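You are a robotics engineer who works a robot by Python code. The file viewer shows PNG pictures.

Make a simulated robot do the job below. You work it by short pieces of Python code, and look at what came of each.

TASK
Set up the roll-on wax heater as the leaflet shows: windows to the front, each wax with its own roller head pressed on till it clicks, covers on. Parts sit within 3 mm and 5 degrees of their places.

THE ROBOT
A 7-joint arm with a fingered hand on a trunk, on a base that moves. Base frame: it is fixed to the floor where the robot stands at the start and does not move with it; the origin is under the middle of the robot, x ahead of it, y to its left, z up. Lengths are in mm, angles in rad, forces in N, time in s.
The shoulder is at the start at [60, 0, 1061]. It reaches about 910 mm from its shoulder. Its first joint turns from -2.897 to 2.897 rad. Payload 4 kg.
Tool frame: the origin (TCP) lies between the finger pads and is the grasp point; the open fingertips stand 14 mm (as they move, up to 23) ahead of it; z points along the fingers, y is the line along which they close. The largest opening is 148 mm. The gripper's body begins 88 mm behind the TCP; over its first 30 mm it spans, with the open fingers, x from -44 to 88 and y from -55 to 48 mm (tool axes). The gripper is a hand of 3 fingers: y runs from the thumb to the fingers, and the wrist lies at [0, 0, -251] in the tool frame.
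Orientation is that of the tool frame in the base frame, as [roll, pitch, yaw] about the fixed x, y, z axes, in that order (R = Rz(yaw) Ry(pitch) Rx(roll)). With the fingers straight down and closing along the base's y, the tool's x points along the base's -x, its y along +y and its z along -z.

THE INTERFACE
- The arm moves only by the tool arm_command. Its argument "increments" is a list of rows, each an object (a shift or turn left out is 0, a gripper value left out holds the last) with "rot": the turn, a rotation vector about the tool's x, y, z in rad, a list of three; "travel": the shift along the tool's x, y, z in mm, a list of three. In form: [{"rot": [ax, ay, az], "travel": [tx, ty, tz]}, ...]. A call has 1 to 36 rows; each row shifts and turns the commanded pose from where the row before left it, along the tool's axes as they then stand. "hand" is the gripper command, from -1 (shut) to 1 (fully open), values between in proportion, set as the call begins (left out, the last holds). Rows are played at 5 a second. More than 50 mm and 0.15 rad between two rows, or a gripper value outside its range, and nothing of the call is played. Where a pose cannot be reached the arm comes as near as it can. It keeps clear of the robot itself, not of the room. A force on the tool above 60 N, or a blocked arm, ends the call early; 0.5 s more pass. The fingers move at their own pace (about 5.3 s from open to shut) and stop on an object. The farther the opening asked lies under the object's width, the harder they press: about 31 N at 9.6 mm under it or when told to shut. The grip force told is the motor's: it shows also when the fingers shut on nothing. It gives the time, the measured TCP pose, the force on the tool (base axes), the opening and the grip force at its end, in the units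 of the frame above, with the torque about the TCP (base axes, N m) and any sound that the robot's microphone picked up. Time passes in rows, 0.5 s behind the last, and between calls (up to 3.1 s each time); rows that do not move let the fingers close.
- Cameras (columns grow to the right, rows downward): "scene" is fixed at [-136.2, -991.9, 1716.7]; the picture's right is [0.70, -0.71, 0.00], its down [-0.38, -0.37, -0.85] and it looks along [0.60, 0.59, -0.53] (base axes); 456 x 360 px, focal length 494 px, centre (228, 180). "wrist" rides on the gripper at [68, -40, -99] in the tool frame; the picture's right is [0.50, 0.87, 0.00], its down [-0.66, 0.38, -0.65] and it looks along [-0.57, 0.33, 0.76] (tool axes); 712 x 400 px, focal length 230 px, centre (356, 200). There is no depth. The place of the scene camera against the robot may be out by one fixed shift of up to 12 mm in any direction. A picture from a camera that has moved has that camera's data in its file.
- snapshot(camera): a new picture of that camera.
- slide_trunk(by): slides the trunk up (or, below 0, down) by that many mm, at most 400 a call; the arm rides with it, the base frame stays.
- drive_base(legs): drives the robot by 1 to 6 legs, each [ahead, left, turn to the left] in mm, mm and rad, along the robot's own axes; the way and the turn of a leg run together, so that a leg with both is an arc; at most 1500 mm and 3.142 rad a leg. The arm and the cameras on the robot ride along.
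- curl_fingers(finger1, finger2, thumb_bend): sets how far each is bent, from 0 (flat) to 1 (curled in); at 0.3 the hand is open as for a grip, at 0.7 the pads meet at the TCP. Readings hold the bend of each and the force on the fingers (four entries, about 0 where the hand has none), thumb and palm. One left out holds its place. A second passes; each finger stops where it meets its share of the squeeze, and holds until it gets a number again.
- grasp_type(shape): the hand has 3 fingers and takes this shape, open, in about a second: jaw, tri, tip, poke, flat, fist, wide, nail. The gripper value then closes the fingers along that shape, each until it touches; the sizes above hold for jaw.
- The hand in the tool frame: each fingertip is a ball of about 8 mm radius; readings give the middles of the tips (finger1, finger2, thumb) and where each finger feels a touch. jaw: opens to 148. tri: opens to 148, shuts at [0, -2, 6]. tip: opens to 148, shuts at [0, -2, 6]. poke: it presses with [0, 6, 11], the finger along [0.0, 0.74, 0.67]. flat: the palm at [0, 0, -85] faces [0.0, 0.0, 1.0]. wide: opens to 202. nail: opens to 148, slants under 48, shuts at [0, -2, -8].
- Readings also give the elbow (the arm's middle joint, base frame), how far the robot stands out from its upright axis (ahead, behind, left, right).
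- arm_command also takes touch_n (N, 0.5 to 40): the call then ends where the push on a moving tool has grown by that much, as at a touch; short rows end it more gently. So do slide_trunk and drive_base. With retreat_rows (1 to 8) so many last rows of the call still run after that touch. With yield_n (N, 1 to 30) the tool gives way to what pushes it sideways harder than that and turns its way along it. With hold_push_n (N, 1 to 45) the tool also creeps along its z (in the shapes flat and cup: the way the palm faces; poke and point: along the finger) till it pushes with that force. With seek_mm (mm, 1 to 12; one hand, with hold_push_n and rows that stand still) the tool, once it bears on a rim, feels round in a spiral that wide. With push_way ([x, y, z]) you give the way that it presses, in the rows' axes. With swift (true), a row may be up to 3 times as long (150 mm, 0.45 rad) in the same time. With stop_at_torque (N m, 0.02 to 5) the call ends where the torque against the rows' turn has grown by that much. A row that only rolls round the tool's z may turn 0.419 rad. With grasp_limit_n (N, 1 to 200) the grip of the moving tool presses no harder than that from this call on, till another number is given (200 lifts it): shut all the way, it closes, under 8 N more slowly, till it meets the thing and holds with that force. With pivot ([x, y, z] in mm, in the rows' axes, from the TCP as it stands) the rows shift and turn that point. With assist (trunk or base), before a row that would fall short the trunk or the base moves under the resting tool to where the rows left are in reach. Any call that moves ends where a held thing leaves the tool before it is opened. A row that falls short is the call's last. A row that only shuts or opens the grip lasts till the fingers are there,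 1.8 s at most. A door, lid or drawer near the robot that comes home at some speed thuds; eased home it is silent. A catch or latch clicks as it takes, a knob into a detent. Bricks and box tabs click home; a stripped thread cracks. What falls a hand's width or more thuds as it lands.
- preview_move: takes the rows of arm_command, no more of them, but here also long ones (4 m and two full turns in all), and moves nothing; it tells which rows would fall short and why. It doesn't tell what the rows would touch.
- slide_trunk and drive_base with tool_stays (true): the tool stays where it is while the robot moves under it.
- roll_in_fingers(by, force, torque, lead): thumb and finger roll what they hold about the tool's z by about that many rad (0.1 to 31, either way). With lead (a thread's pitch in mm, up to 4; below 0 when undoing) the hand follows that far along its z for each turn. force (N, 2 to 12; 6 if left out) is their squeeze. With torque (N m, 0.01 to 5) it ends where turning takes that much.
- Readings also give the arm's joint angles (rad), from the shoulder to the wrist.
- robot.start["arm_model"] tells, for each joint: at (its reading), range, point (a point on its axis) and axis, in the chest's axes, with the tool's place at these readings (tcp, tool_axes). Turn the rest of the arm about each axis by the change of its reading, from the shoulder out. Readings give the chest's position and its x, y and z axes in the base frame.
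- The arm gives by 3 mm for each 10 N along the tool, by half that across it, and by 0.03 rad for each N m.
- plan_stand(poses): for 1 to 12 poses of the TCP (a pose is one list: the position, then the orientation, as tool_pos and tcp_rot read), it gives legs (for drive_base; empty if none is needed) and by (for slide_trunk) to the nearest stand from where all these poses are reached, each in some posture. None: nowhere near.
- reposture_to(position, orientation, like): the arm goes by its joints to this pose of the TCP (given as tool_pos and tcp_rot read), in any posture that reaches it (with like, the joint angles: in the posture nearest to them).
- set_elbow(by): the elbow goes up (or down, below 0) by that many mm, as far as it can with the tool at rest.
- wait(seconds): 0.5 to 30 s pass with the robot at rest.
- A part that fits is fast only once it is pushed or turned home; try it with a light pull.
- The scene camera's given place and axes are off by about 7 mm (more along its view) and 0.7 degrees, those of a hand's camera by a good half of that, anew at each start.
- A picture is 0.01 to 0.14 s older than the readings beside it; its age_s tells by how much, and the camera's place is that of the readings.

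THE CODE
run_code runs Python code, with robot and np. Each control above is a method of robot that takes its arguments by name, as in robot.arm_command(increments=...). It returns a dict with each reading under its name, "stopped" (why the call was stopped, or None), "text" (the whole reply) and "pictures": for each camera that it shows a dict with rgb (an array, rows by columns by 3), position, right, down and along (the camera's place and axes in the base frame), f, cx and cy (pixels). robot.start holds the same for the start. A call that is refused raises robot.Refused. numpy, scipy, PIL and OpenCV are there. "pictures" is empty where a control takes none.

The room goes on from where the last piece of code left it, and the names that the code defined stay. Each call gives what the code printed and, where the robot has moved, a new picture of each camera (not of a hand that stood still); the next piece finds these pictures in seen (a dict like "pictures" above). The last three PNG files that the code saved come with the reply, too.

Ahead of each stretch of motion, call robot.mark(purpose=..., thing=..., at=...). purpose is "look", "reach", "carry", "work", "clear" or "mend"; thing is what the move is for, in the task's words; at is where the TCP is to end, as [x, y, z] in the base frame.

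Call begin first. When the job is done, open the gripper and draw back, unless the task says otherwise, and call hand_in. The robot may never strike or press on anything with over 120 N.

Request:
begin()

```text
The code runs in /workdir/runs/start0.
clock: 0.0
tool_pos: [184.5, -269.9, 1068.9]
tcp_rot: [-3.141, 0.001, -3.14]
contact_force: [0.0, -0.9, -0.1]
ft_torque: [0.01, 0.02, -0.03]
opening: 147.9
grip_force: 0.0
shape: jaw
bend: [0.3, 0.3, 0.3]
finger forces: [0.0, 0.0, 0.0, 0.0, 0.0, 0.1]
fingertips: [[71.0, 40.5, 5.9], [-70.4, 41.0, 5.7], [0.2, -82.0, 6.1]]
joint angles: [-0.148, -0.391, -1.018, 2.094, -0.346, 1.278, -2.3]
elbow: [-46.0, -45.6, 1379.9]
trunk travel left (down, up): [-496.0, 94.0]
robot x, y, heading: [-1.4, -2.0, -0.002]
stands out: [268.0, 285.0, 316.0, 360.0]
chest position: [0.1, -0.7, 1061.3]
chest axes: [[1.0, 0.0, 0.0001], [0.0, 1.0, 0.0], [-0.0001, 0.0, 1.0]]
at 0 s; pictures: scene, wrist
```

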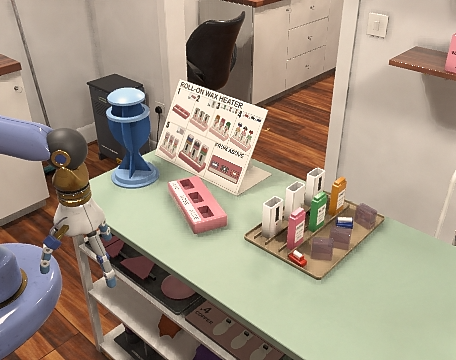

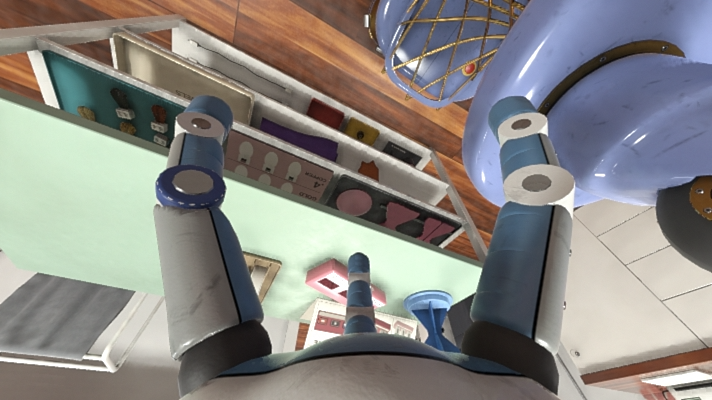

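```python
from PIL import Image
import json
print(robot.start.keys())
print(robot.start['arm_model'])
for k,p in robot.start['pictures'].items():
    print(k,{a:b for a,b in p.items() if a!='rgb'})
sc=robot.start['pictures']['scene']
def crop(p,box,s,name):
    im=Image.fromarray(np.asarray(p['rgb'] if isinstance(p,dict) else p).astype(np.uint8)).crop(box)
    im=im.resize((im.width*s,im.height*s),Image.LANCZOS); im.save(name)
crop(sc,(145,70,285,200),7,'a.png')
crop(sc,(235,155,395,290),7,'b.png')
crop(sc,(0,0,456,360),3,'c.png')
```

```text
dict_keys(['stopped', 'text', 'clock', 'tool_pos', 'tcp_rot', 'contact_force', 'ft_torque', 'opening', 'grip_force', 'shape', 'bend', 'finger forces', 'fingertips', 'joint angles', 'elbow', 'trunk travel left (down, up)', 'robot x, y, heading', 'stands out', 'chest position', 'chest axes', 'pictures', 'arm_model'])
{'at': [-0.14818, -0.39148, -1.01753, 2.09405, -0.34592, 1.27845, -2.30069], 'range': [[-2.86234, 2.86234], [-1.46608, 2.05949], [-2.56563, 2.56563], [0.03491, 2.56563], [-2.86234, 2.86234], [-2.00713, 2.00713], [-3.00197, 3.00197]], 'point': [[60.1, 0.0, -161.7], [60.1, 0.0, 0.2], [22.0, -5.7, 93.5], [-44.8, -47.1, 318.7], [28.1, -129.0, 321.7], [185.1, -269.4, 258.3], [185.1, -269.4, 188.3]], 'axis': [[-0.0001, 0.0, -1.0], [-0.1477, 0.989, 0.0], [-0.3773, -0.0564, 0.9244], [0.7002, 0.6359, 0.3246], [0.7135, -0.6386, -0.2883], [0.6668, 0.7452, -0.0001], [-0.0001, -0.0001, -1.0]], 'slides': [False, False, False, False, False, False, False], 'tcp': [185.0, -269.4, 7.6], 'tool_axes': [[-1.0, 0.0, 0.0001], [0.0, 1.0, -0.0001], [-0.0001, -0.0001, -1.0]]}
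scene {'position': array([-136.2, -991.9, 1716.7]), 'right': array([ 0.7022, -0.712 ,  0.    ]), 'down': array([-0.3783, -0.3731, -0.8472]), 'along': array([ 0.6032,  0.5949, -0.5313]), 'f': 494.5, 'cx': 228.0, 'cy': 180.0, 'age_s': 0.025}
wrist {'position': array([ 116.3, -310.4, 1168.6]), 'right': array([-0.5009,  0.8655,  0.0014]), 'down': array([0.6558, 0.3786, 0.6531]), 'along': array([ 0.5648,  0.3281, -0.7572]), 'f': 229.8, 'cx': 356.0, 'cy': 200.0, 'age_s': 0.023}
at 0 s; pictures: a.png, b.png, c.png
```

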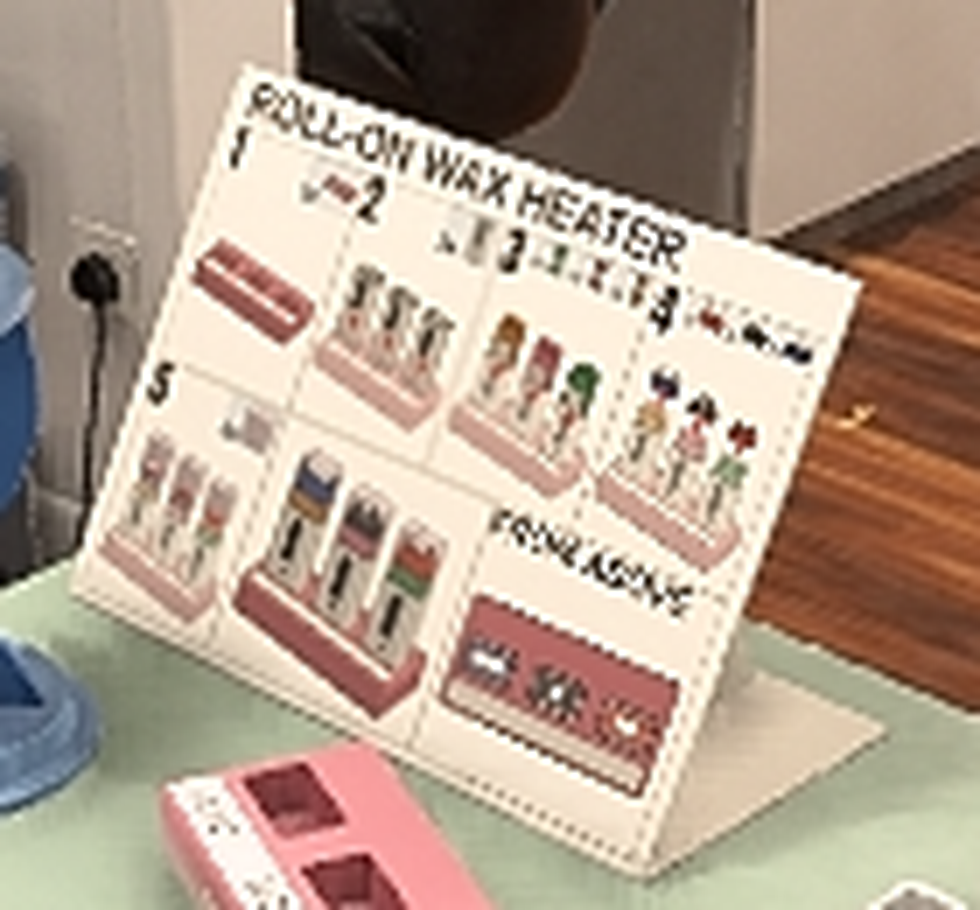

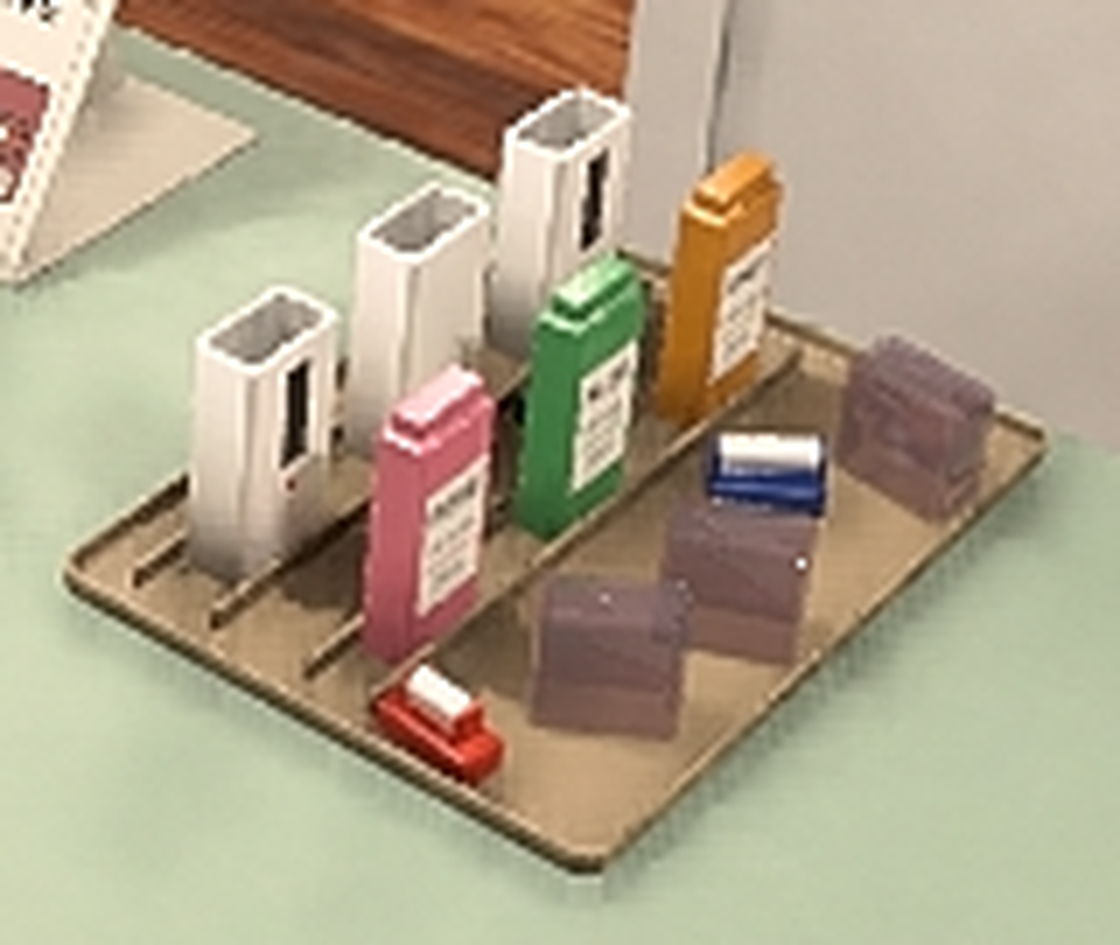

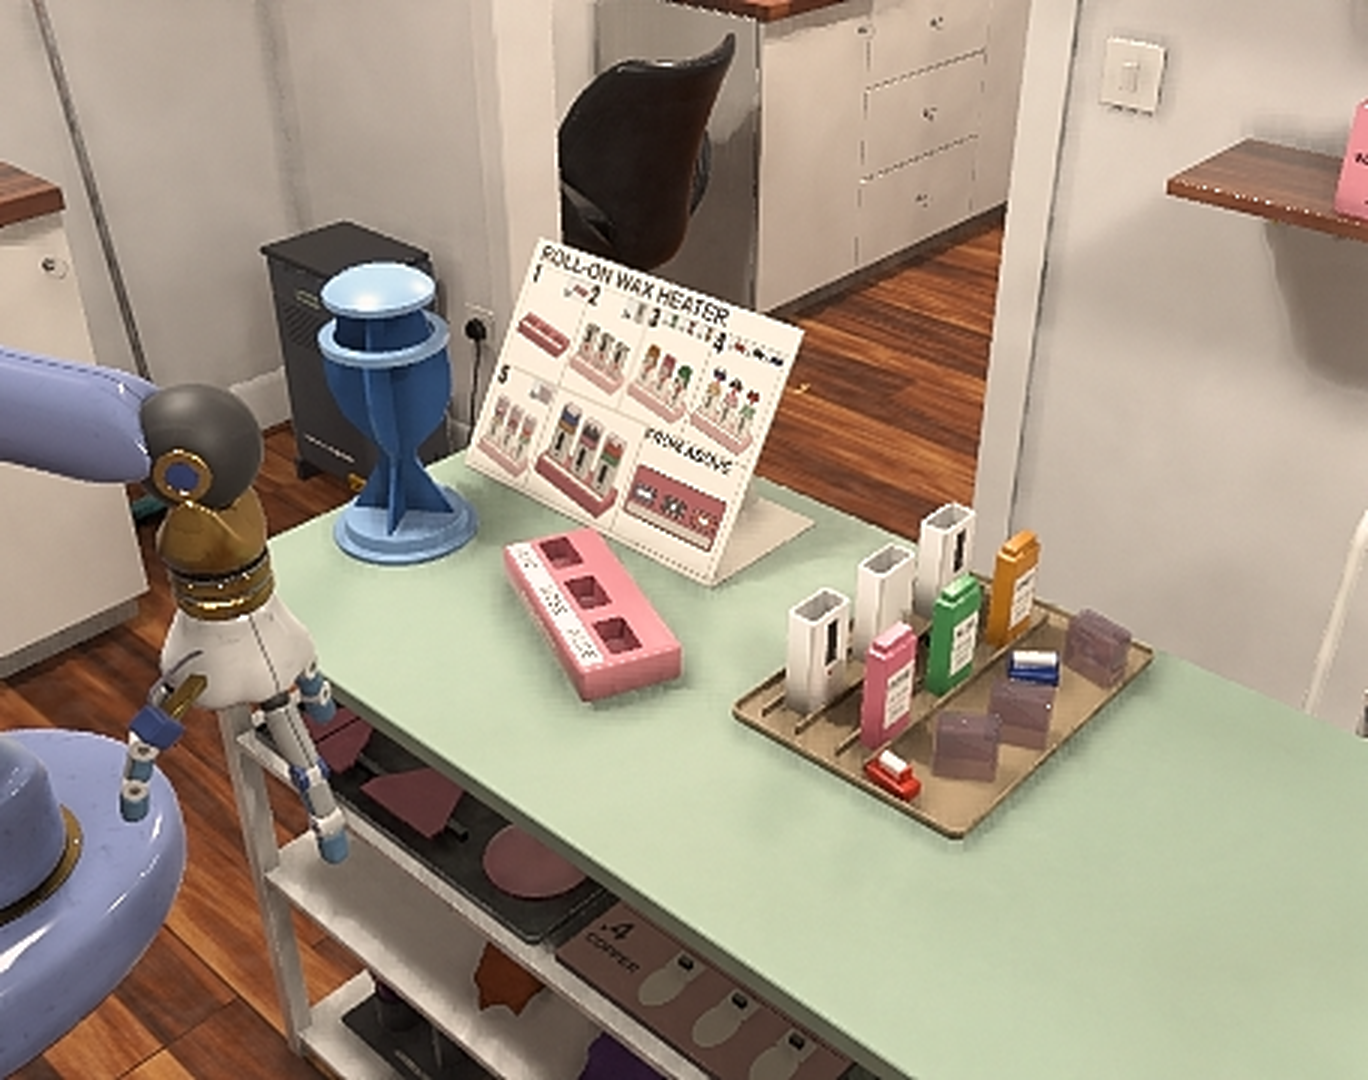

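```python
def avg(cam,n=8):
    ps=[robot.snapshot(camera=cam)['pictures'][cam] for i in range(n)]
    p=dict(ps[-1]); p['rgb']=np.mean([np.asarray(q['rgb'],float) for q in ps],0)
    print(np.std([np.asarray(q['rgb'],float) for q in ps],0).mean())
    return p
S0=avg('scene'); W0=avg('wrist')
print(robot.snapshot(camera='scene')['text'])
crop(S0,(300,170,390,270),11,'a.png')
crop(W0,(220,220,480,370),5,'b.png')
crop(S0,(160,165,240,240),12,'c.png')
```

```text
0.6854408306813373
5.393723549361703
taken
at 0 s; pictures: a.png, b.png, c.png
```

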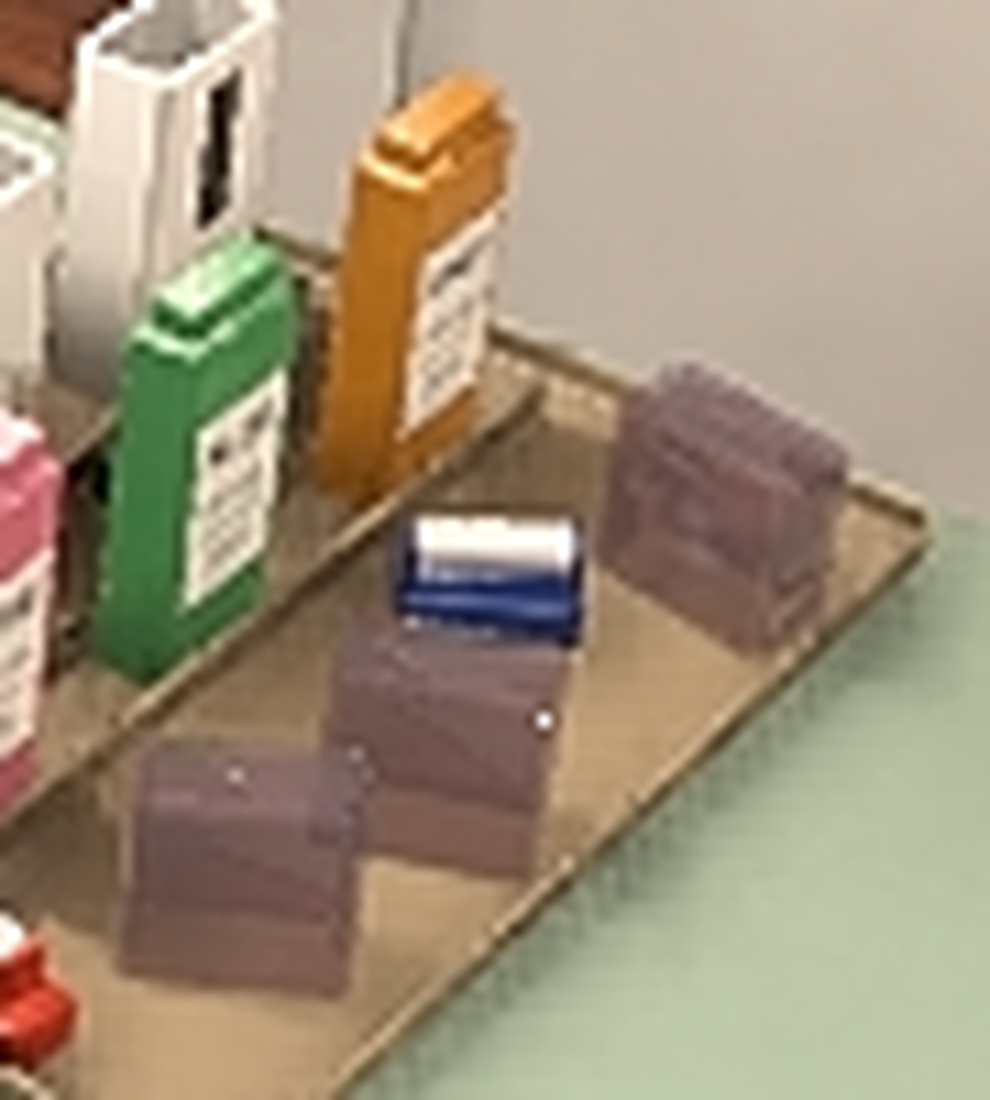

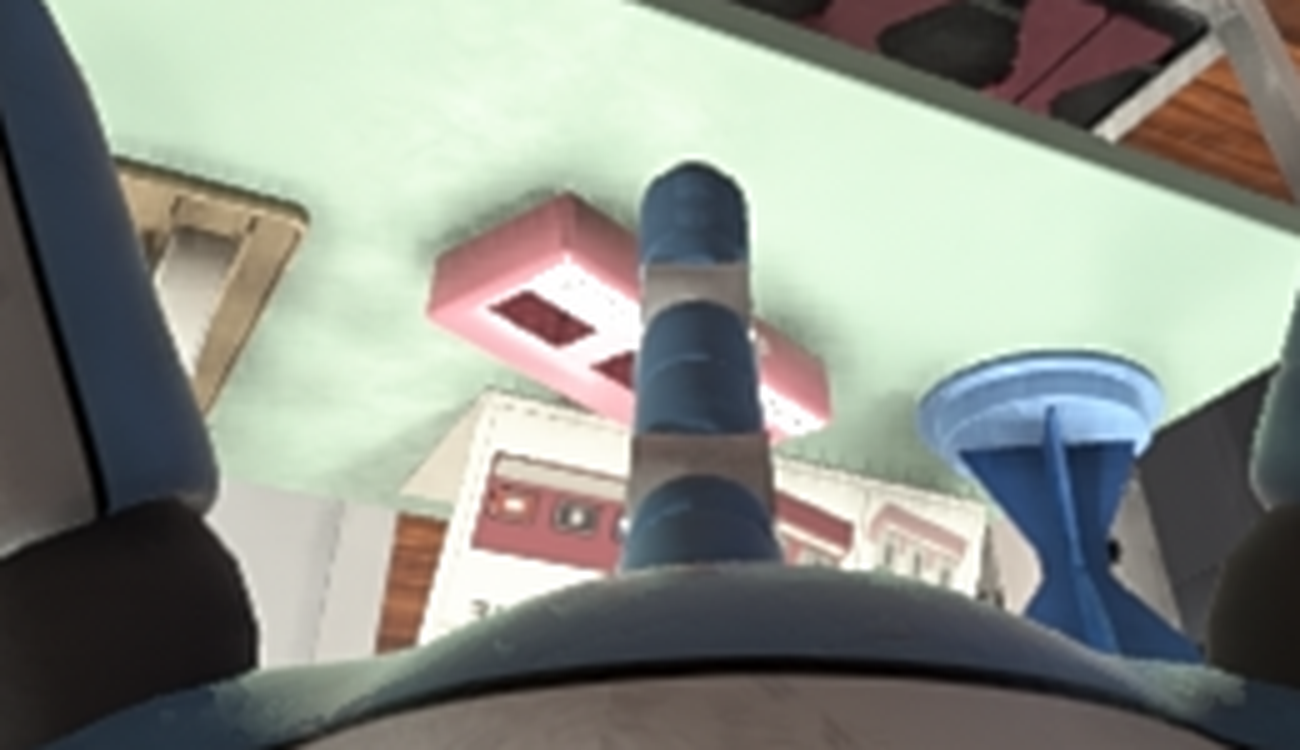

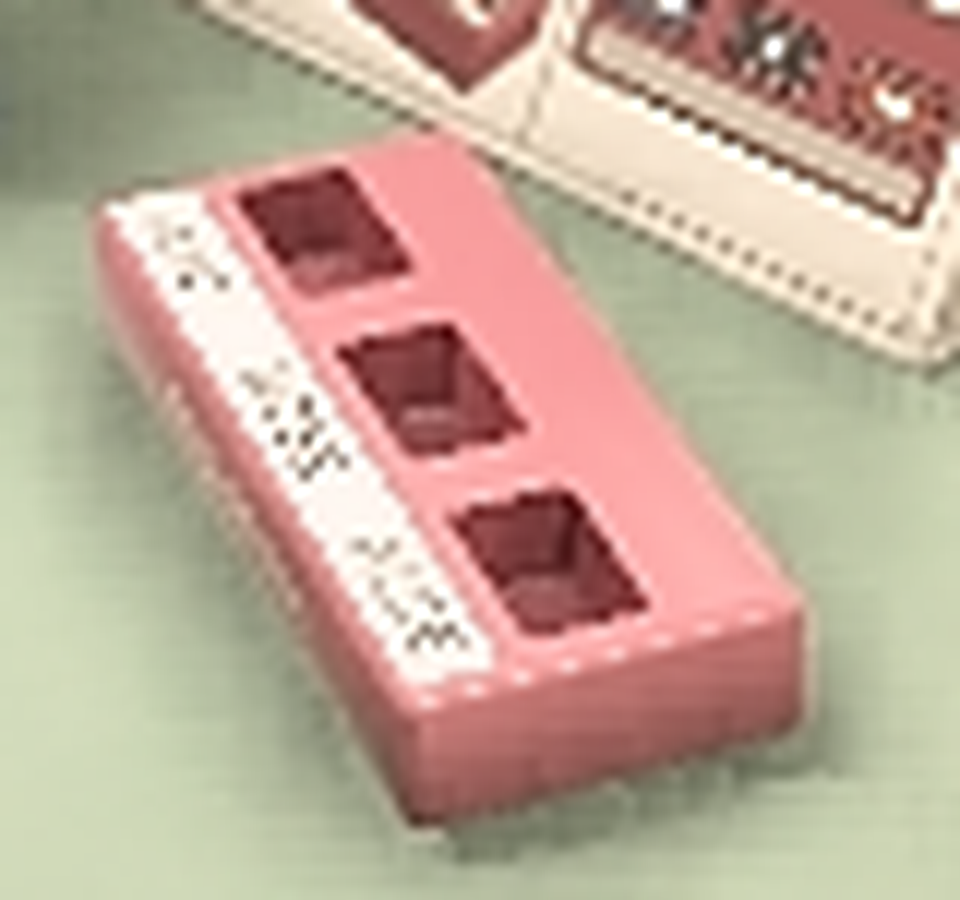

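```python
def ray(p,u,v):
    d=np.array(p['along'])+np.array(p['right'])*(u-p['cx'])/p['f']+np.array(p['down'])*(v-p['cy'])/p['f']
    return np.array(p['position'],float),d/np.linalg.norm(d)
def tri(obs):
    A=np.zeros((3,3));b=np.zeros(3)
    rs=[ray(*o) for o in obs]
    for o,d in rs:
        M=np.eye(3)-np.outer(d,d);A+=M;b+=M@o
    x=np.linalg.solve(A,b)
    return x.round(1),[round(float(np.linalg.norm(np.cross(x-o,d))),1) for o,d in rs]
def onz(p,u,v,z):
    o,d=ray(p,u,v); return (o+d*(z-o[2])/d[2])
def proj(p,X):
    X=np.asarray(X,float)-np.array(p['position']); z=X@np.array(p['along'])
    return np.stack([p['cx']+p['f']*(X@np.array(p['right']))/z,p['cy']+p['f']*(X@np.array(p['down']))/z],-1)
np.set_printoptions(precision=3,suppress=True,linewidth=150)
print(tri([(S0,195,224.3),(W0,333.6,271)]))
print(tri([(S0,194.8,233.75),(W0,333.6,258.6)]))
print(tri([(S0,244.3,237.6),(W0,281.6,263.5)]))
print(tri([(S0,237.6,195.4),(W0,317.4,298)]))
print(tri([(S0,160+803/12,165+598/12),(W0,220+428/5,220+315/5)]))
```

```text
(array([650.3, -74.9, 803.9]), [1.2, 1.2])
(array([643.4, -80.3, 771.2]), [1.3, 1.3])
(array([ 729.2, -207.2,  779.7]), [0.6, 0.6])
(array([894. , -22.3, 767.4]), [0.2, 0.2])
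(array([ 742.7, -120.7,  811.6]), [1.6, 1.6])
at 0 s; pictures: none, as the robot has not moved
```

```python
import cv2
from PIL import ImageDraw
def topview(p,z,x0,x1,y0,y1,s=3,name='a.png',grid=50,marks=()):
    # image up = +x, left = +y
    H=int((x1-x0)*s);W=int((y1-y0)*s)
    xs=x1-(np.arange(H)+.5)/s; ys=y1-(np.arange(W)+.5)/s
    X=np.stack([xs[:,None]+0*ys[None],0*xs[:,None]+ys[None],np.full((H,W),z)],-1)
    uv=proj(p,X)-0.5
    im=cv2.remap(np.asarray(p['rgb'],np.float32),uv[...,0].astype(np.float32),uv[...,1].astype(np.float32),cv2.INTER_CUBIC)
    im=Image.fromarray(im.clip(0,255).astype(np.uint8)); d=ImageDraw.Draw(im)
    if grid:
        for x in range(int(np.ceil(x0/grid))*grid,int(x1)+1,grid):
            d.text((2,(x1-x)*s),str(x),fill=(0,0,255))
            for y in range(int(np.ceil(y0/grid))*grid,int(y1)+1,grid):
                u,v=(y1-y)*s,(x1-x)*s; d.line([u-4,v,u+4,v],fill=(0,0,255)); d.line([u,v-4,u,v+4],fill=(0,0,255))
        for y in range(int(np.ceil(y0/grid))*grid,int(y1)+1,grid): d.text(((y1-y)*s,2),str(y),fill=(0,0,255))
    for m in marks:
        pts=[((y1-q[1])*s,(x1-q[0])*s) for q in m]; d.line(pts+pts[:1],fill=(255,0,0))
    im.save(name)
topview(S0,773,450,1150,-600,450,1.3,'a.png',100)
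def B(u,v): return (235+u/7,155+v/7)
for n,(u,v) in dict(tray_nl=(65,578),tray_nr=(590,868),tray_fr=(1048,437)).items(): print(n,onz(S0,*B(u,v),780))
for n,(u,v) in dict(s1bot=(235,582),pinkbot=(395,668),greenbot=(548,540),orbot=(690,428),red=(478,785),cov1=(672,738),cov2=(792,662),cov3=(935,522)).items(): print(n,onz(S0,*B(u,v),774))
for z in (860,870,880,890,900):
    print(z,onz(S0,*B(245,372),z),onz(S0,*B(412,452),z))
```

```text
tray_nl [ 729.644 -206.754  780.   ]
tray_nr [ 741.938 -472.349  780.   ]
tray_fr [1117.775 -455.424  780.   ]
s1bot [ 784.713 -255.843  774.   ]
pinkbot [ 788.324 -340.596  774.   ]
greenbot [ 903.383 -334.566  774.   ]
orbot [1016.649 -331.423  774.   ]
red [ 755.036 -409.114  774.   ]
cov1 [ 833.043 -448.179  774.   ]
cov2 [ 908.074 -456.53   774.   ]
cov3 [1033.924 -448.674  774.   ]
860 [ 811.853 -233.245  860.   ] [ 816.81  -319.491  860.   ]
870 [ 800.786 -242.1    870.   ] [ 805.686 -327.34   870.   ]
880 [ 789.72  -250.956  880.   ] [ 794.562 -335.189  880.   ]
890 [ 778.654 -259.812  890.   ] [ 783.437 -343.037  890.   ]
900 [ 767.587 -268.667  900.   ] [ 772.313 -350.886  900.   ]
at 0 s; pictures: a.png
```

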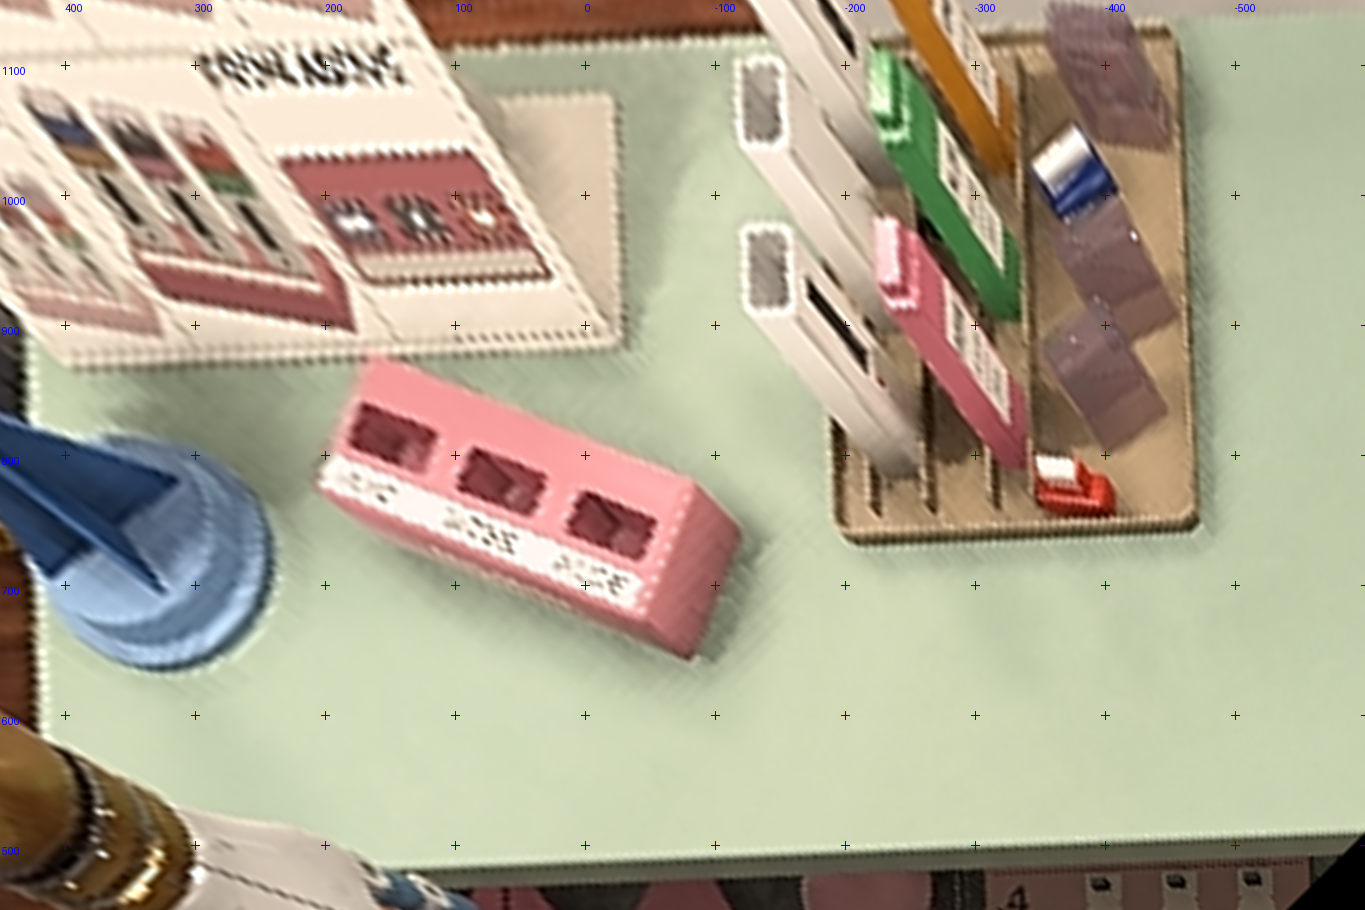

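```python
crop(W0,(0,0,712,400),2,'a.png')
crop(S0,(0,200,200,360),6,'b.png')
# leaflet rectified
src=np.float32([[145+245/7,70+62/7],[145+862/7,70+287/7],[145+648/7,70+878/7],[145+70/7,70+597/7]])-0.5
dst=np.float32([[0,0],[1400,0],[1400,1000],[0,1000]])
im=cv2.warpPerspective(S0['rgb'].astype(np.float32),cv2.getPerspectiveTransform(src,dst),(1400,1000),flags=cv2.INTER_CUBIC)
Image.fromarray(im.clip(0,255).astype(np.uint8)).save('c.png')
for z in (200,300,400,500,600,700,800):
    a=[np.hypot(*onz(S0,u,v,z)[:2]) for u,v in [(62,283),(50,253),(15,243),(40,330)]]
    b=[np.hypot(*onz(W0,u,v,z)[:2]) for u,v in [(463,150),(475,195),(485,75),(525,10)]]
    print(z,np.round(a),np.round(b))
```

```text
200 [ 792. 1008. 1133.  540.] [503. 813. 226. 227.]
300 [684. 882. 995. 445.] [435. 711. 175. 171.]
400 [577. 757. 858. 353.] [370. 611. 128. 117.]
500 [474. 634. 721. 266.] [309. 513.  91.  67.]
600 [377. 514. 586. 192.] [256. 419.  79.  43.]
700 [294. 401. 453. 151.] [217. 333. 101.  75.]
800 [238. 300. 324. 169.] [199. 262. 143. 126.]
at 0 s; pictures: a.png, b.png, c.png
```

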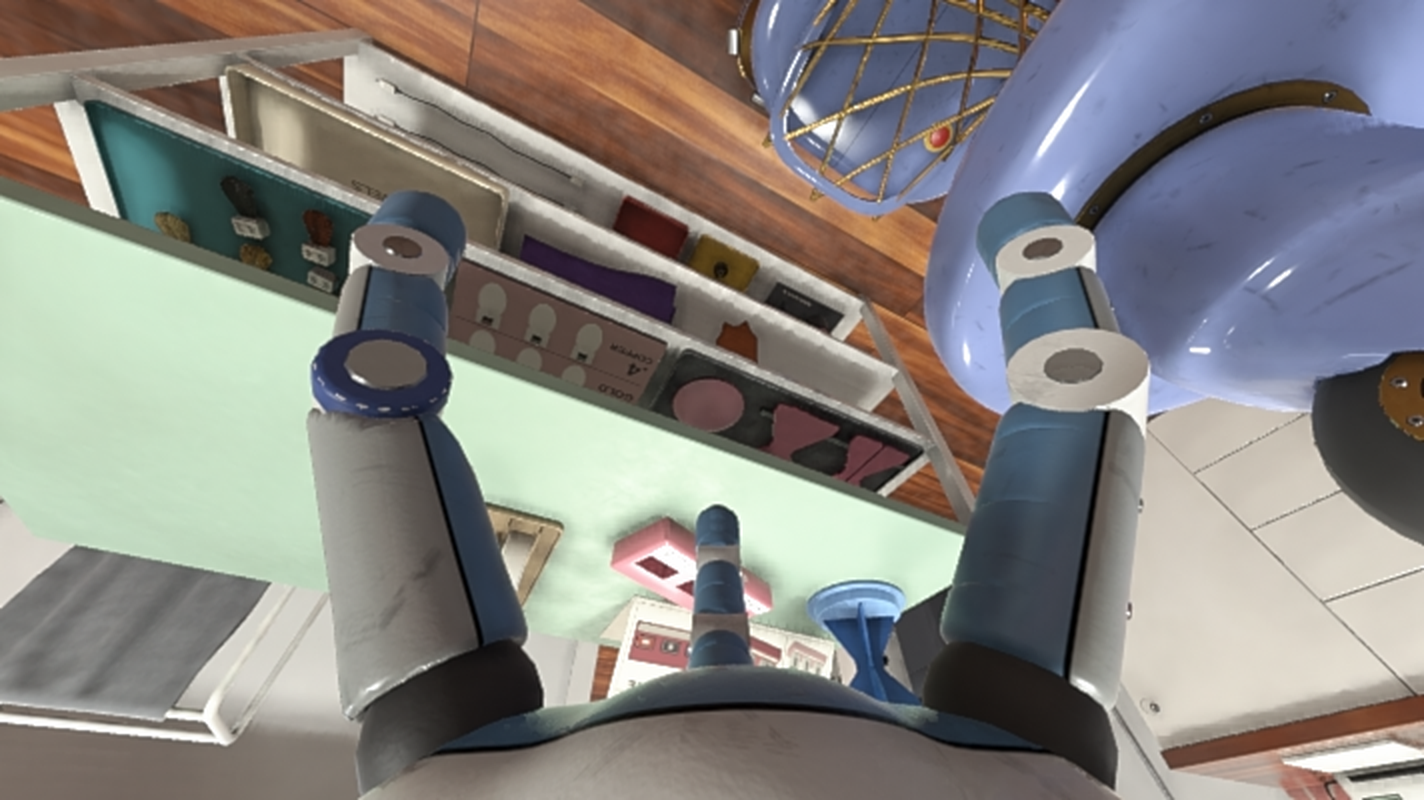

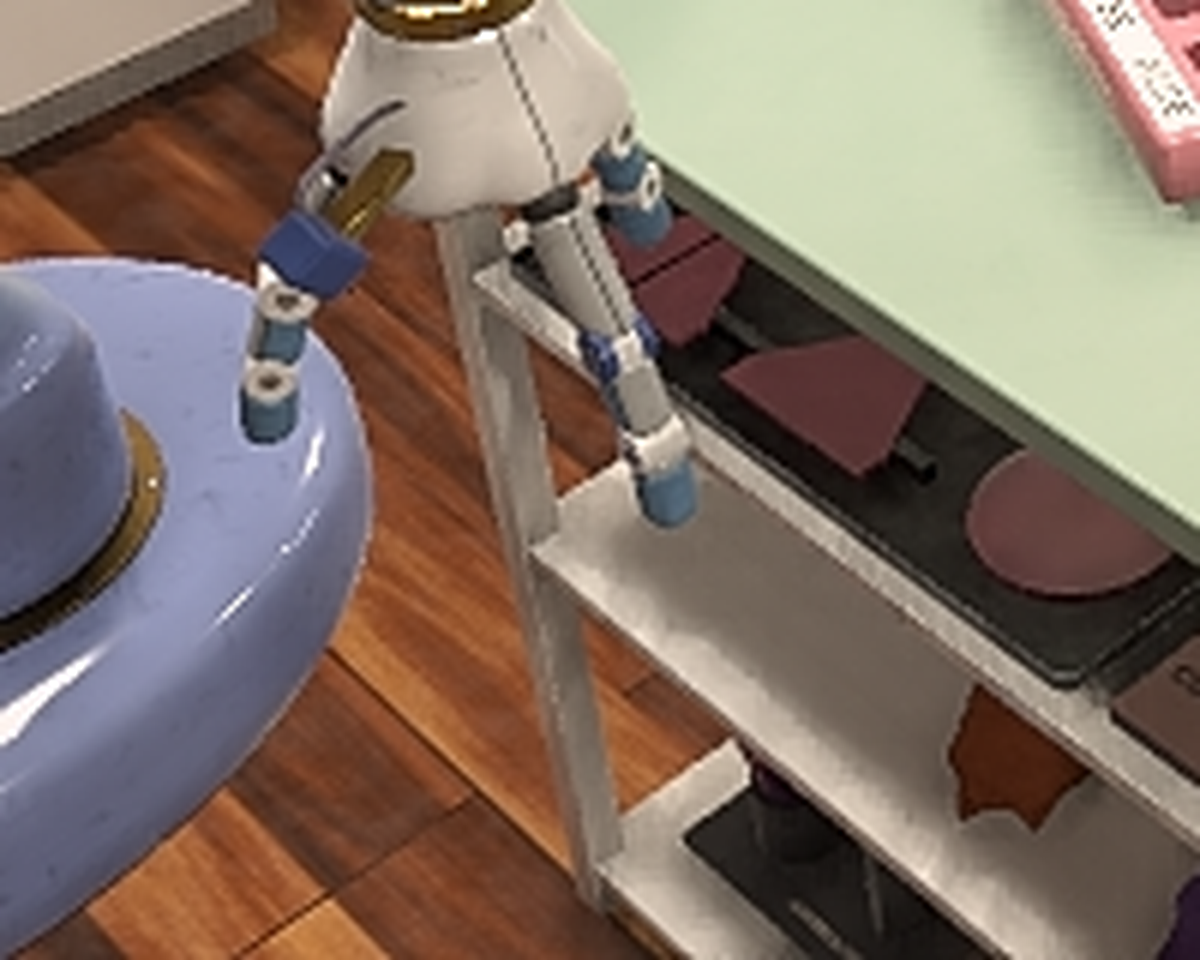

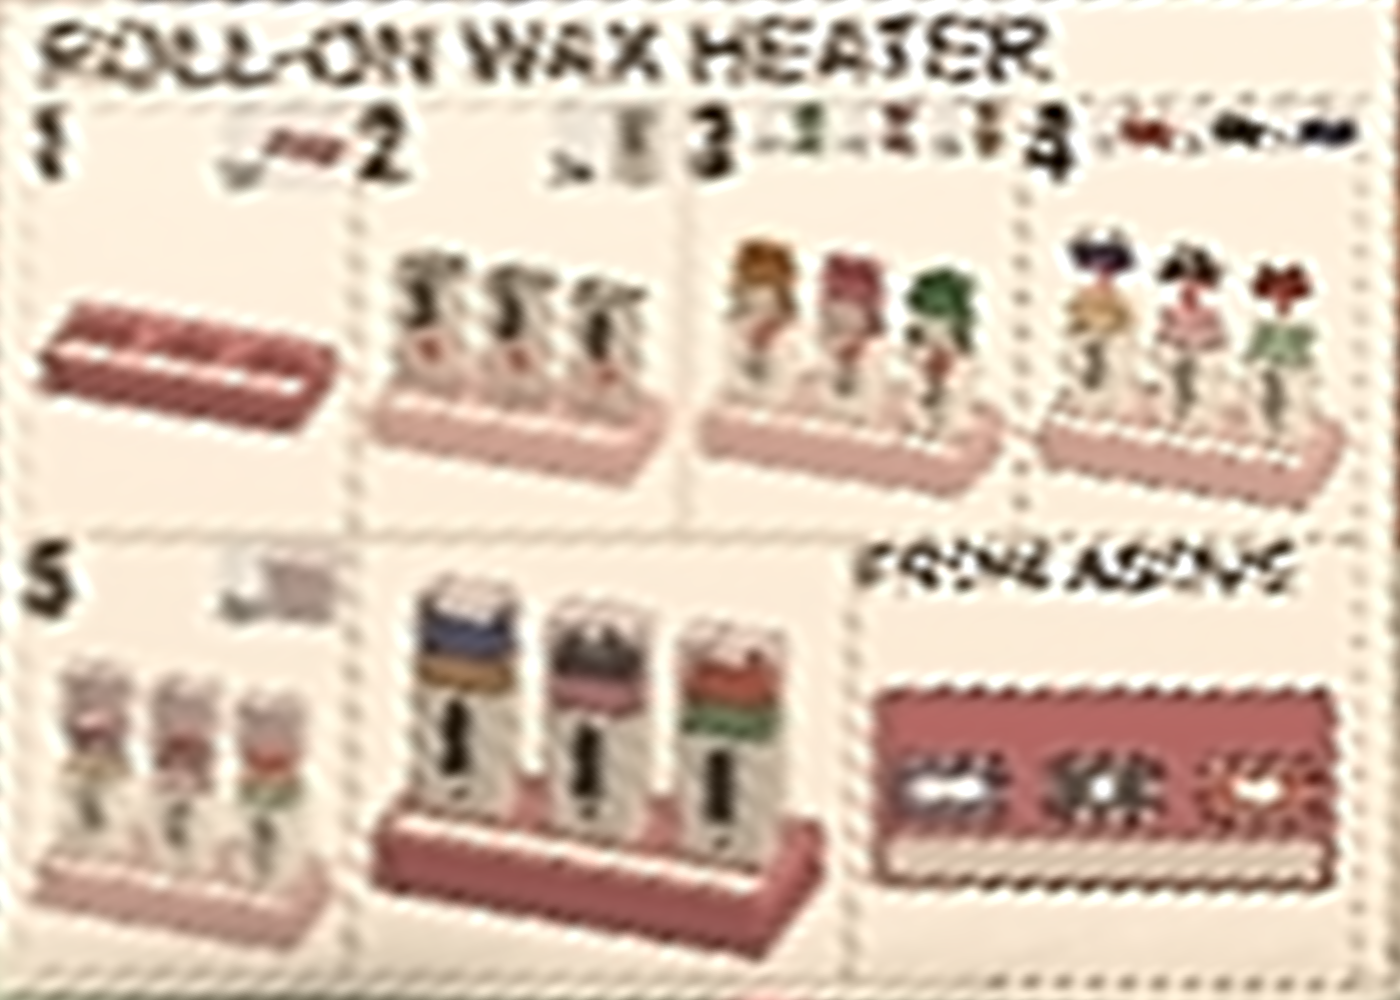

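```python
print('leg bottom',tri([(S0,100,351.7),(W0,434,150)]))
print('shelf2',tri([(S0,535/6,200+550/6),(W0,895/2,372/2)]))
print('shelf1',tri([(S0,478/6,200+275/6),(W0,928/2,445/2)]))
for z in (0,100,200,300,400):
    print(z,[onz(W0,u/2,v/2,z)[:2].round() for u,v in [(735,40),(770,140),(815,192),(875,215),(935,197)]], [onz(W0,u/2,v/2,z)[:2].round() for u,v in [(372,40),(862,300)]])
print([onz(W0,u/2,v/2,773)[:2].round() for u,v in [(0,195),(450,355),(960,532)]])
from scipy.spatial.transform import Rotation as Ro
for P in ([1050,-420,810,np.pi,0,np.pi/2],[1000,-380,790,np.pi,0,np.pi/2],[1040,-230,870,np.pi,0,np.pi],[930,-230,870,np.pi,0,np.pi]):
    try: print(robot.plan_stand(poses=[P])['text'])
    except Exception as e: print(e)
```

```text
leg bottom (array([ 491.6,  454.3, -114.2]), [16.4, 16.4])
shelf2 (array([474.3, 383.6, 317.6]), [9.8, 9.8])
shelf1 (array([553.6, 542.9, 408.5]), [5.3, 5.3])
0 [array([ 140., -241.]), array([252., -79.]), array([289.,  79.]), array([257., 243.]), array([152., 339.])] [array([ 504., -871.]), array([453., 376.])]
100 [array([ 138., -247.]), array([240., -99.]), array([274.,  46.]), array([245., 195.]), array([149., 284.])] [array([ 471., -823.]), array([424., 318.])]
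200 [array([ 136., -253.]), array([ 229., -119.]), array([260.,  12.]), array([233., 148.]), array([146., 228.])] [array([ 438., -775.]), array([395., 259.])]
300 [array([ 134., -259.]), array([ 217., -138.]), array([245., -21.]), array([221., 101.]), array([143., 172.])] [array([ 405., -727.]), array([366., 200.])]
400 [array([ 132., -265.]), array([ 205., -158.]), array([230., -54.]), array([209.,  53.]), array([140., 117.])] [array([ 372., -679.]), array([337., 141.])]
[array([ 511., -755.]), array([ 495., -408.]), array([452., 318.])]
legs: None
by: None
legs: None
by: None
legs: None
by: None
legs: None
by: None
at 0 s; pictures: scene, wrist
```

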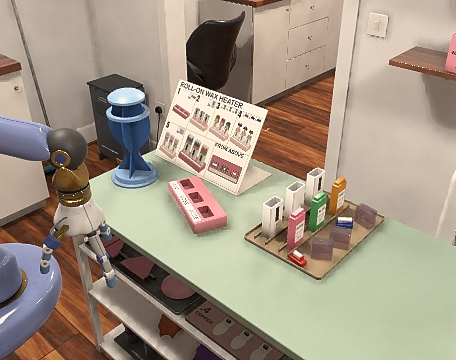

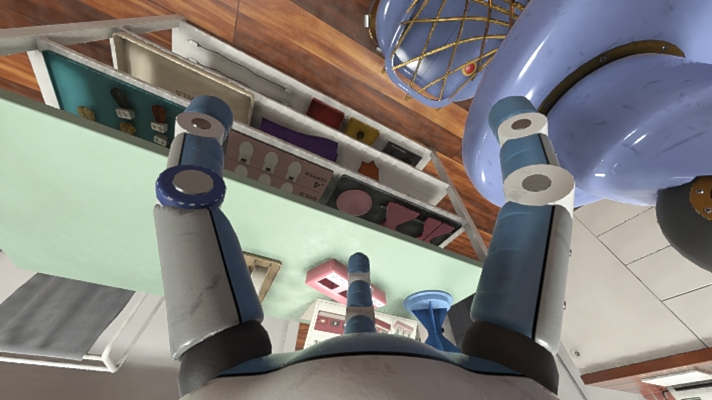

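```python
AM=robot.start['arm_model']
Q0=np.array(AM['at']);QR=np.array(AM['range']);PT=np.array(AM['point']);AX=np.array(AM['axis']);AX/=np.linalg.norm(AX,axis=1)[:,None]
def fk(q,full=False):
    R=np.eye(3);t=np.zeros(3);pts=[];axs=[]
    for i in range(7):
        pts.append(R@PT[i]+t);axs.append(R@AX[i])
        Ri=Ro.from_rotvec(AX[i]*(q[i]-Q0[i])).as_matrix()
        t=R@(PT[i]-Ri@PT[i])+t;R=R@Ri
    p=R@np.array(AM['tcp'])+t;Rt=R@np.diag([-1.,1,-1])
    return (p,Rt,np.array(pts),np.array(axs)) if full else (p,Rt)
Rdown=np.diag([-1.,1,-1])
def Rz(a): return Ro.from_euler('z',a,degrees=True).as_matrix()
def orient(yaw,tilt=0,head=0):
    # yaw: turn about base z from the start pose (tool y along +y); tilt: fingers lean toward heading 'head'
    ax=np.array([np.sin(np.radians(head)),-np.cos(np.radians(head)),0])
    return Ro.from_rotvec(ax*np.radians(tilt)).as_matrix()@Rz(yaw)@Rdown
def rpy(R): return Ro.from_matrix(R).as_euler('xyz').tolist()
def pose6(p,R): return [float(a) for a in p]+rpy(R)
print(orient(0,30,0))
for p in ([815,-235,865],[860,-235,865],[890,-235,865],[930,-230,865],[1045,-225,865],[1050,-420,810]):
    for t in (0,15,25,35,45,60):
        r=robot.plan_stand(poses=[pose6(p,orient(0,t,0))])
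        if r['legs'] is not None: print(p,t,r['legs'],r['by'])
```

```text
[[-0.866  0.     0.5  ]
 [ 0.     1.     0.   ]
 [-0.5    0.    -0.866]]
[815, -235, 865] 0 [[225.0, -225.0, 0.0]] 0.0
[815, -235, 865] 15 [[225.0, 0.0, 0.0]] 0.0
[815, -235, 865] 25 [[150.0, -75.0, 0.0]] 0.0
[815, -235, 865] 35 [[150.0, 0.0, 0.0]] 0.0
[815, -235, 865] 45 [[75.0, -75.0, 0.0]] 0.0
[815, -235, 865] 60 [[75.0, 0.0, 0.0]] 0.0
[860, -235, 865] 0 [[225.0, -225.0, 0.0]] 0.0
[860, -235, 865] 15 [[225.0, -150.0, 0.0]] 0.0
[860, -235, 865] 25 [[225.0, 0.0, 0.0]] 0.0
[860, -235, 865] 35 [[150.0, -75.0, 0.0]] 0.0
[860, -235, 865] 45 [[150.0, 0.0, 0.0]] 0.0
[860, -235, 865] 60 [[150.0, 0.0, 0.0]] 0.0
[890, -235, 865] 0 [[225.0, -225.0, 0.0]] 0.0
[890, -235, 865] 15 [[225.0, -225.0, 0.0]] 0.0
[890, -235, 865] 25 [[225.0, -75.0, 0.0]] 0.0
[890, -235, 865] 35 [[225.0, 0.0, 0.0]] 0.0
[890, -235, 865] 45 [[150.0, -75.0, 0.0]] 0.0
[890, -235, 865] 60 [[150.0, 0.0, 0.0]] 0.0
[930, -230, 865] 15 [[225.0, -225.0, 0.0]] 0.0
[930, -230, 865] 25 [[225.0, -225.0, 0.0]] 0.0
[930, -230, 865] 35 [[225.0, -75.0, 0.0]] 0.0
[930, -230, 865] 45 [[225.0, 0.0, 0.0]] 0.0
[930, -230, 865] 60 [[150.0, -75.0, 0.0]] 0.0
[1045, -225, 865] 35 [[225.0, -150.0, 0.0]] 0.0
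[1045, -225, 865] 45 [[225.0, -150.0, 0.0]] 0.0
[1045, -225, 865] 60 [[225.0, -150.0, 0.0]] 0.0
[1050, -420, 810] 35 [[225.0, -375.0, 0.0]] 0.0
[1050, -420, 810] 45 [[225.0, -375.0, 0.0]] 0.0
[1050, -420, 810] 60 [[225.0, -375.0, 0.0]] -100.0
at 0 s; pictures: scene, wrist
```

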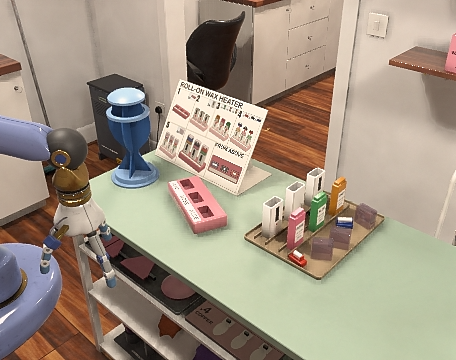

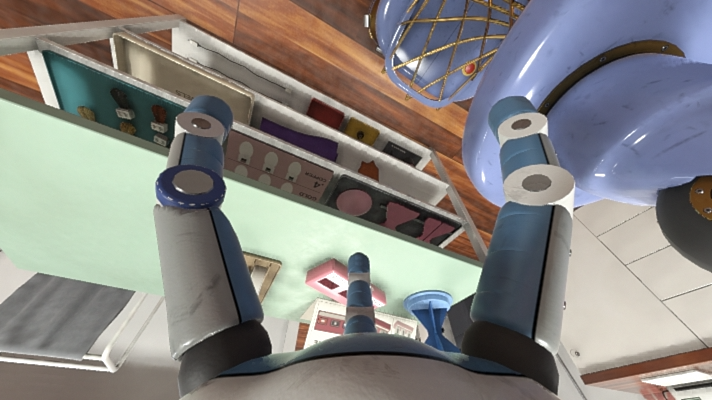

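```python
LOG=[]
def show(r,keys=('stopped','clock','tool_pos','tcp_rot','contact_force','ft_torque','opening','grip_force','bend','finger forces','fingertips','joint angles','chest position')):
    global LAST
    LAST=r; LOG.append(r)
    print(r['text'])
robot.mark(purpose='reach',thing='heater sleeve',at=[815,-220,865])
r=robot.drive_base(legs=[[215,-225,0]]); show(r)
```

```text
clock: 2.1
tool_pos: [399.3, -495.8, 1067.4]
tcp_rot: [-3.141, 0.001, -3.14]
contact_force: [0.3, -0.2, 0.3]
ft_torque: [-0.05, 0.0, 0.0]
opening: 147.9
grip_force: 0.0
shape: jaw
bend: [0.3, 0.3, 0.3]
finger forces: [0.0, 0.0, 0.0, 0.1, 0.0, 0.0]
fingertips: [[71.0, 40.5, 5.9], [-70.4, 41.0, 5.7], [0.2, -82.0, 6.1]]
joint angles: [-0.148, -0.391, -1.018, 2.094, -0.346, 1.279, -2.3]
elbow: [172.9, -275.4, 1380.6]
trunk travel left (down, up): [-496.0, 94.0]
robot x, y, heading: [216.4, -227.0, -0.001]
stands out: [267.0, 295.0, 317.0, 360.0]
chest position: [213.7, -225.1, 1062.1]
chest axes: [[1.0, 0.0, 0.0005], [0.0, 1.0, -0.0004], [-0.0005, 0.0004, 1.0]]
at 2 s; pictures: scene, wrist
```

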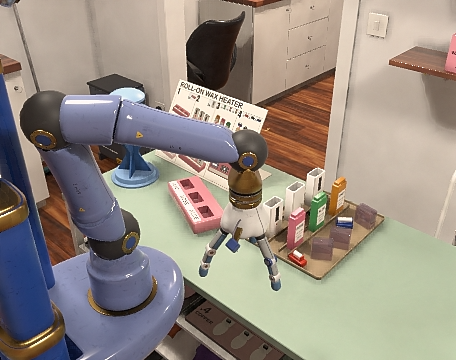

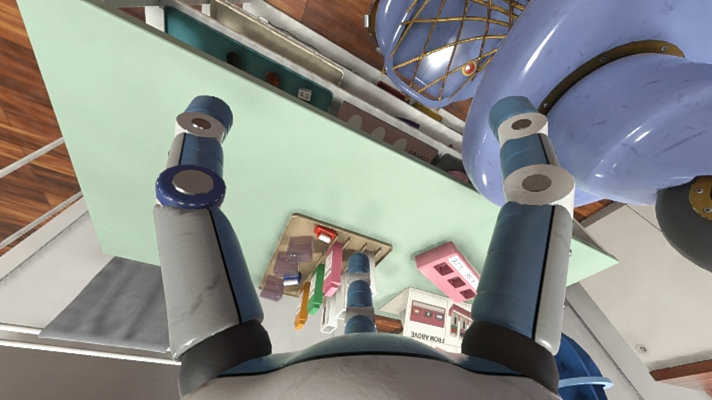

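```python
def avg(cam,n=6):
    ps=[robot.snapshot(camera=cam)['pictures'][cam] for i in range(n)]
    p=dict(ps[-1]); p['rgb']=np.mean([np.asarray(q['rgb'],np.float32) for q in ps],0)
    p['tool']=(np.array(LAST['tool_pos']),Ro.from_euler('xyz',LAST['tcp_rot']).as_matrix()); p['tips']=np.array(LAST['fingertips']);p['cam']=cam
    return p
W1=avg('wrist');S1=avg('scene',2)
def meas(r=None):
    r=r or LAST
    return np.array(r['tool_pos'],float),Ro.from_euler('xyz',r['tcp_rot']).as_matrix()
CMD=meas()
def show(r,full=False):
    global LAST
    LAST=r; LOG.append(r)
    skip=('shape','elbow','trunk travel','robot x','stands out','chest axes')
    print(' | '.join(l for l in r['text'].split('\n') if full or not l.startswith(skip)))
from scipy.ndimage import gaussian_filter1d
def path(wps,start=None,v=42,w=0.135,blend=25,ease=True):
    # wps: list of (p,R); returns poses row by row on a rounded path
    P=[start or CMD]+[(np.array(p,float),R) for p,R in wps]
    ps=[];qs=[];qprev=None
    for (p0,R0),(p1,R1) in zip(P[:-1],P[1:]):
        rv=Ro.from_matrix(R0.T@R1).as_rotvec()
        n=max(2,int(max(np.linalg.norm(p1-p0),np.linalg.norm(rv)*v/w)))
        for t in np.arange(n)/n:
            ps.append(p0+(p1-p0)*t);qs.append(Ro.from_matrix(R0@Ro.from_rotvec(rv*t).as_matrix()).as_quat())
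    ps.append(P[-1][0]);qs.append(Ro.from_matrix(P[-1][1]).as_quat())
    ps=np.array(ps);qs=np.array(qs)
    for i in range(1,len(qs)):
        if qs[i]@qs[i-1]<0: qs[i]*=-1
    A=np.hstack([ps,qs])
    if len(wps)>1 and blend:
        k=min(len(A)-1,int(blend))
        Ap=np.vstack([2*A[0]-A[k:0:-1],A,2*A[-1]-A[-2:-k-2:-1]])
        ker=np.hanning(2*k+3)[1:-1];ker/=ker.sum()
        A=np.stack([np.convolve(Ap[:,j],ker,'valid') for j in range(7)],1)
    rot=Ro.from_quat(A[:,3:])
    ds=np.maximum(np.linalg.norm(np.diff(A[:,:3],axis=0),axis=1)/v,(rot[:-1].inv()*rot[1:]).magnitude()/w)
    s=np.r_[0,np.cumsum(ds)]+np.arange(len(A))*1e-9
    n=1
    while True:
        wt=np.array([min(1,(i+1)/2.5,(n-i)/2.5) if ease else 1 for i in range(n)],float)
        if wt.sum()>=s[-1]-1e-6:break
        n+=1
    ss=np.cumsum(wt)/wt.sum()*s[-1]
    Bq=np.stack([np.interp(ss,s,A[:,j]) for j in range(7)],1)
    return [(b[:3],Ro.from_quat(b[3:]).as_matrix()) for b in Bq]
def rows_of(poses,start=None):
    p0,R0=start or CMD;rows=[]
    for p,R in poses:
        rows.append(dict(travel=(R0.T@(p-p0)).tolist(),rot=Ro.from_matrix(R0.T@R).as_rotvec().tolist()));p0,R0=p,R
    return rows
def preview(wps,**k):
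    rows=rows_of(path(wps,**k));print(len(rows),'rows');
    if len(rows)>36: rows=rows_of([(np.array(p,float),R) for p,R in wps])
    print(robot.preview_move(increments=rows)['text'])
def go(wps,v=42,w=0.135,blend=25,ease=True,**kw):
    global CMD
    poses=path(wps,v=v,w=w,blend=blend,ease=ease);rows=rows_of(poses)
    for i in range(0,len(rows),36):
        r=robot.arm_command(increments=rows[i:i+36],**kw)
        if r['stopped']:break
    show(r)
    m=meas()
    print('  rows',len(rows),'err',m[0]-poses[-1][0],np.degrees(Ro.from_matrix(m[1]@poses[-1][1].T).as_rotvec()).round(2))
    CMD=m if r['stopped'] else poses[-1]
    return r
wp=[([740,-310,1010],orient(2))]
preview(wp)
go(wp,hand=0.3)
W2=avg('wrist');S2=avg('scene',2)
crop(W2,(0,0,712,400),2,'a.png')
```

```text
11 rows
every row is in reach
fingertips at the last pose, as now bent (base frame): [[669.0, -271.0, 1005.0], [811.0, -266.0, 1005.0], [744.0, -392.0, 1005.0]]
clock: 4.8 | tool_pos: [742.5, -310.0, 1012.5] | tcp_rot: [3.14, -0.007, -3.112] | contact_force: [0.3, 0.0, 0.3] | ft_torque: [0.03, -0.04, -0.01] | opening: 95.3 | grip_force: 0.0 | bend: [0.44, 0.44, 0.45] | finger forces: [0.0, 0.0, 0.0, 0.0, 0.1, 0.0] | fingertips: [[48.5, 27.7, 6.0], [-48.3, 28.2, 5.9], [0.0, -56.7, 6.6]] | joint angles: [-0.358, 0.492, -0.744, 1.58, 0.349, 1.213, -2.051] | joints allow a turn about the tool's z of: [5.585, -1.047] | chest position: [213.9, -225.2, 1062.6]
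  rows 11 err [2.5 0.  2.5] [ 0.08  0.4  -0.3 ]
at 5 s; pictures: scene, wrist, a.png
```

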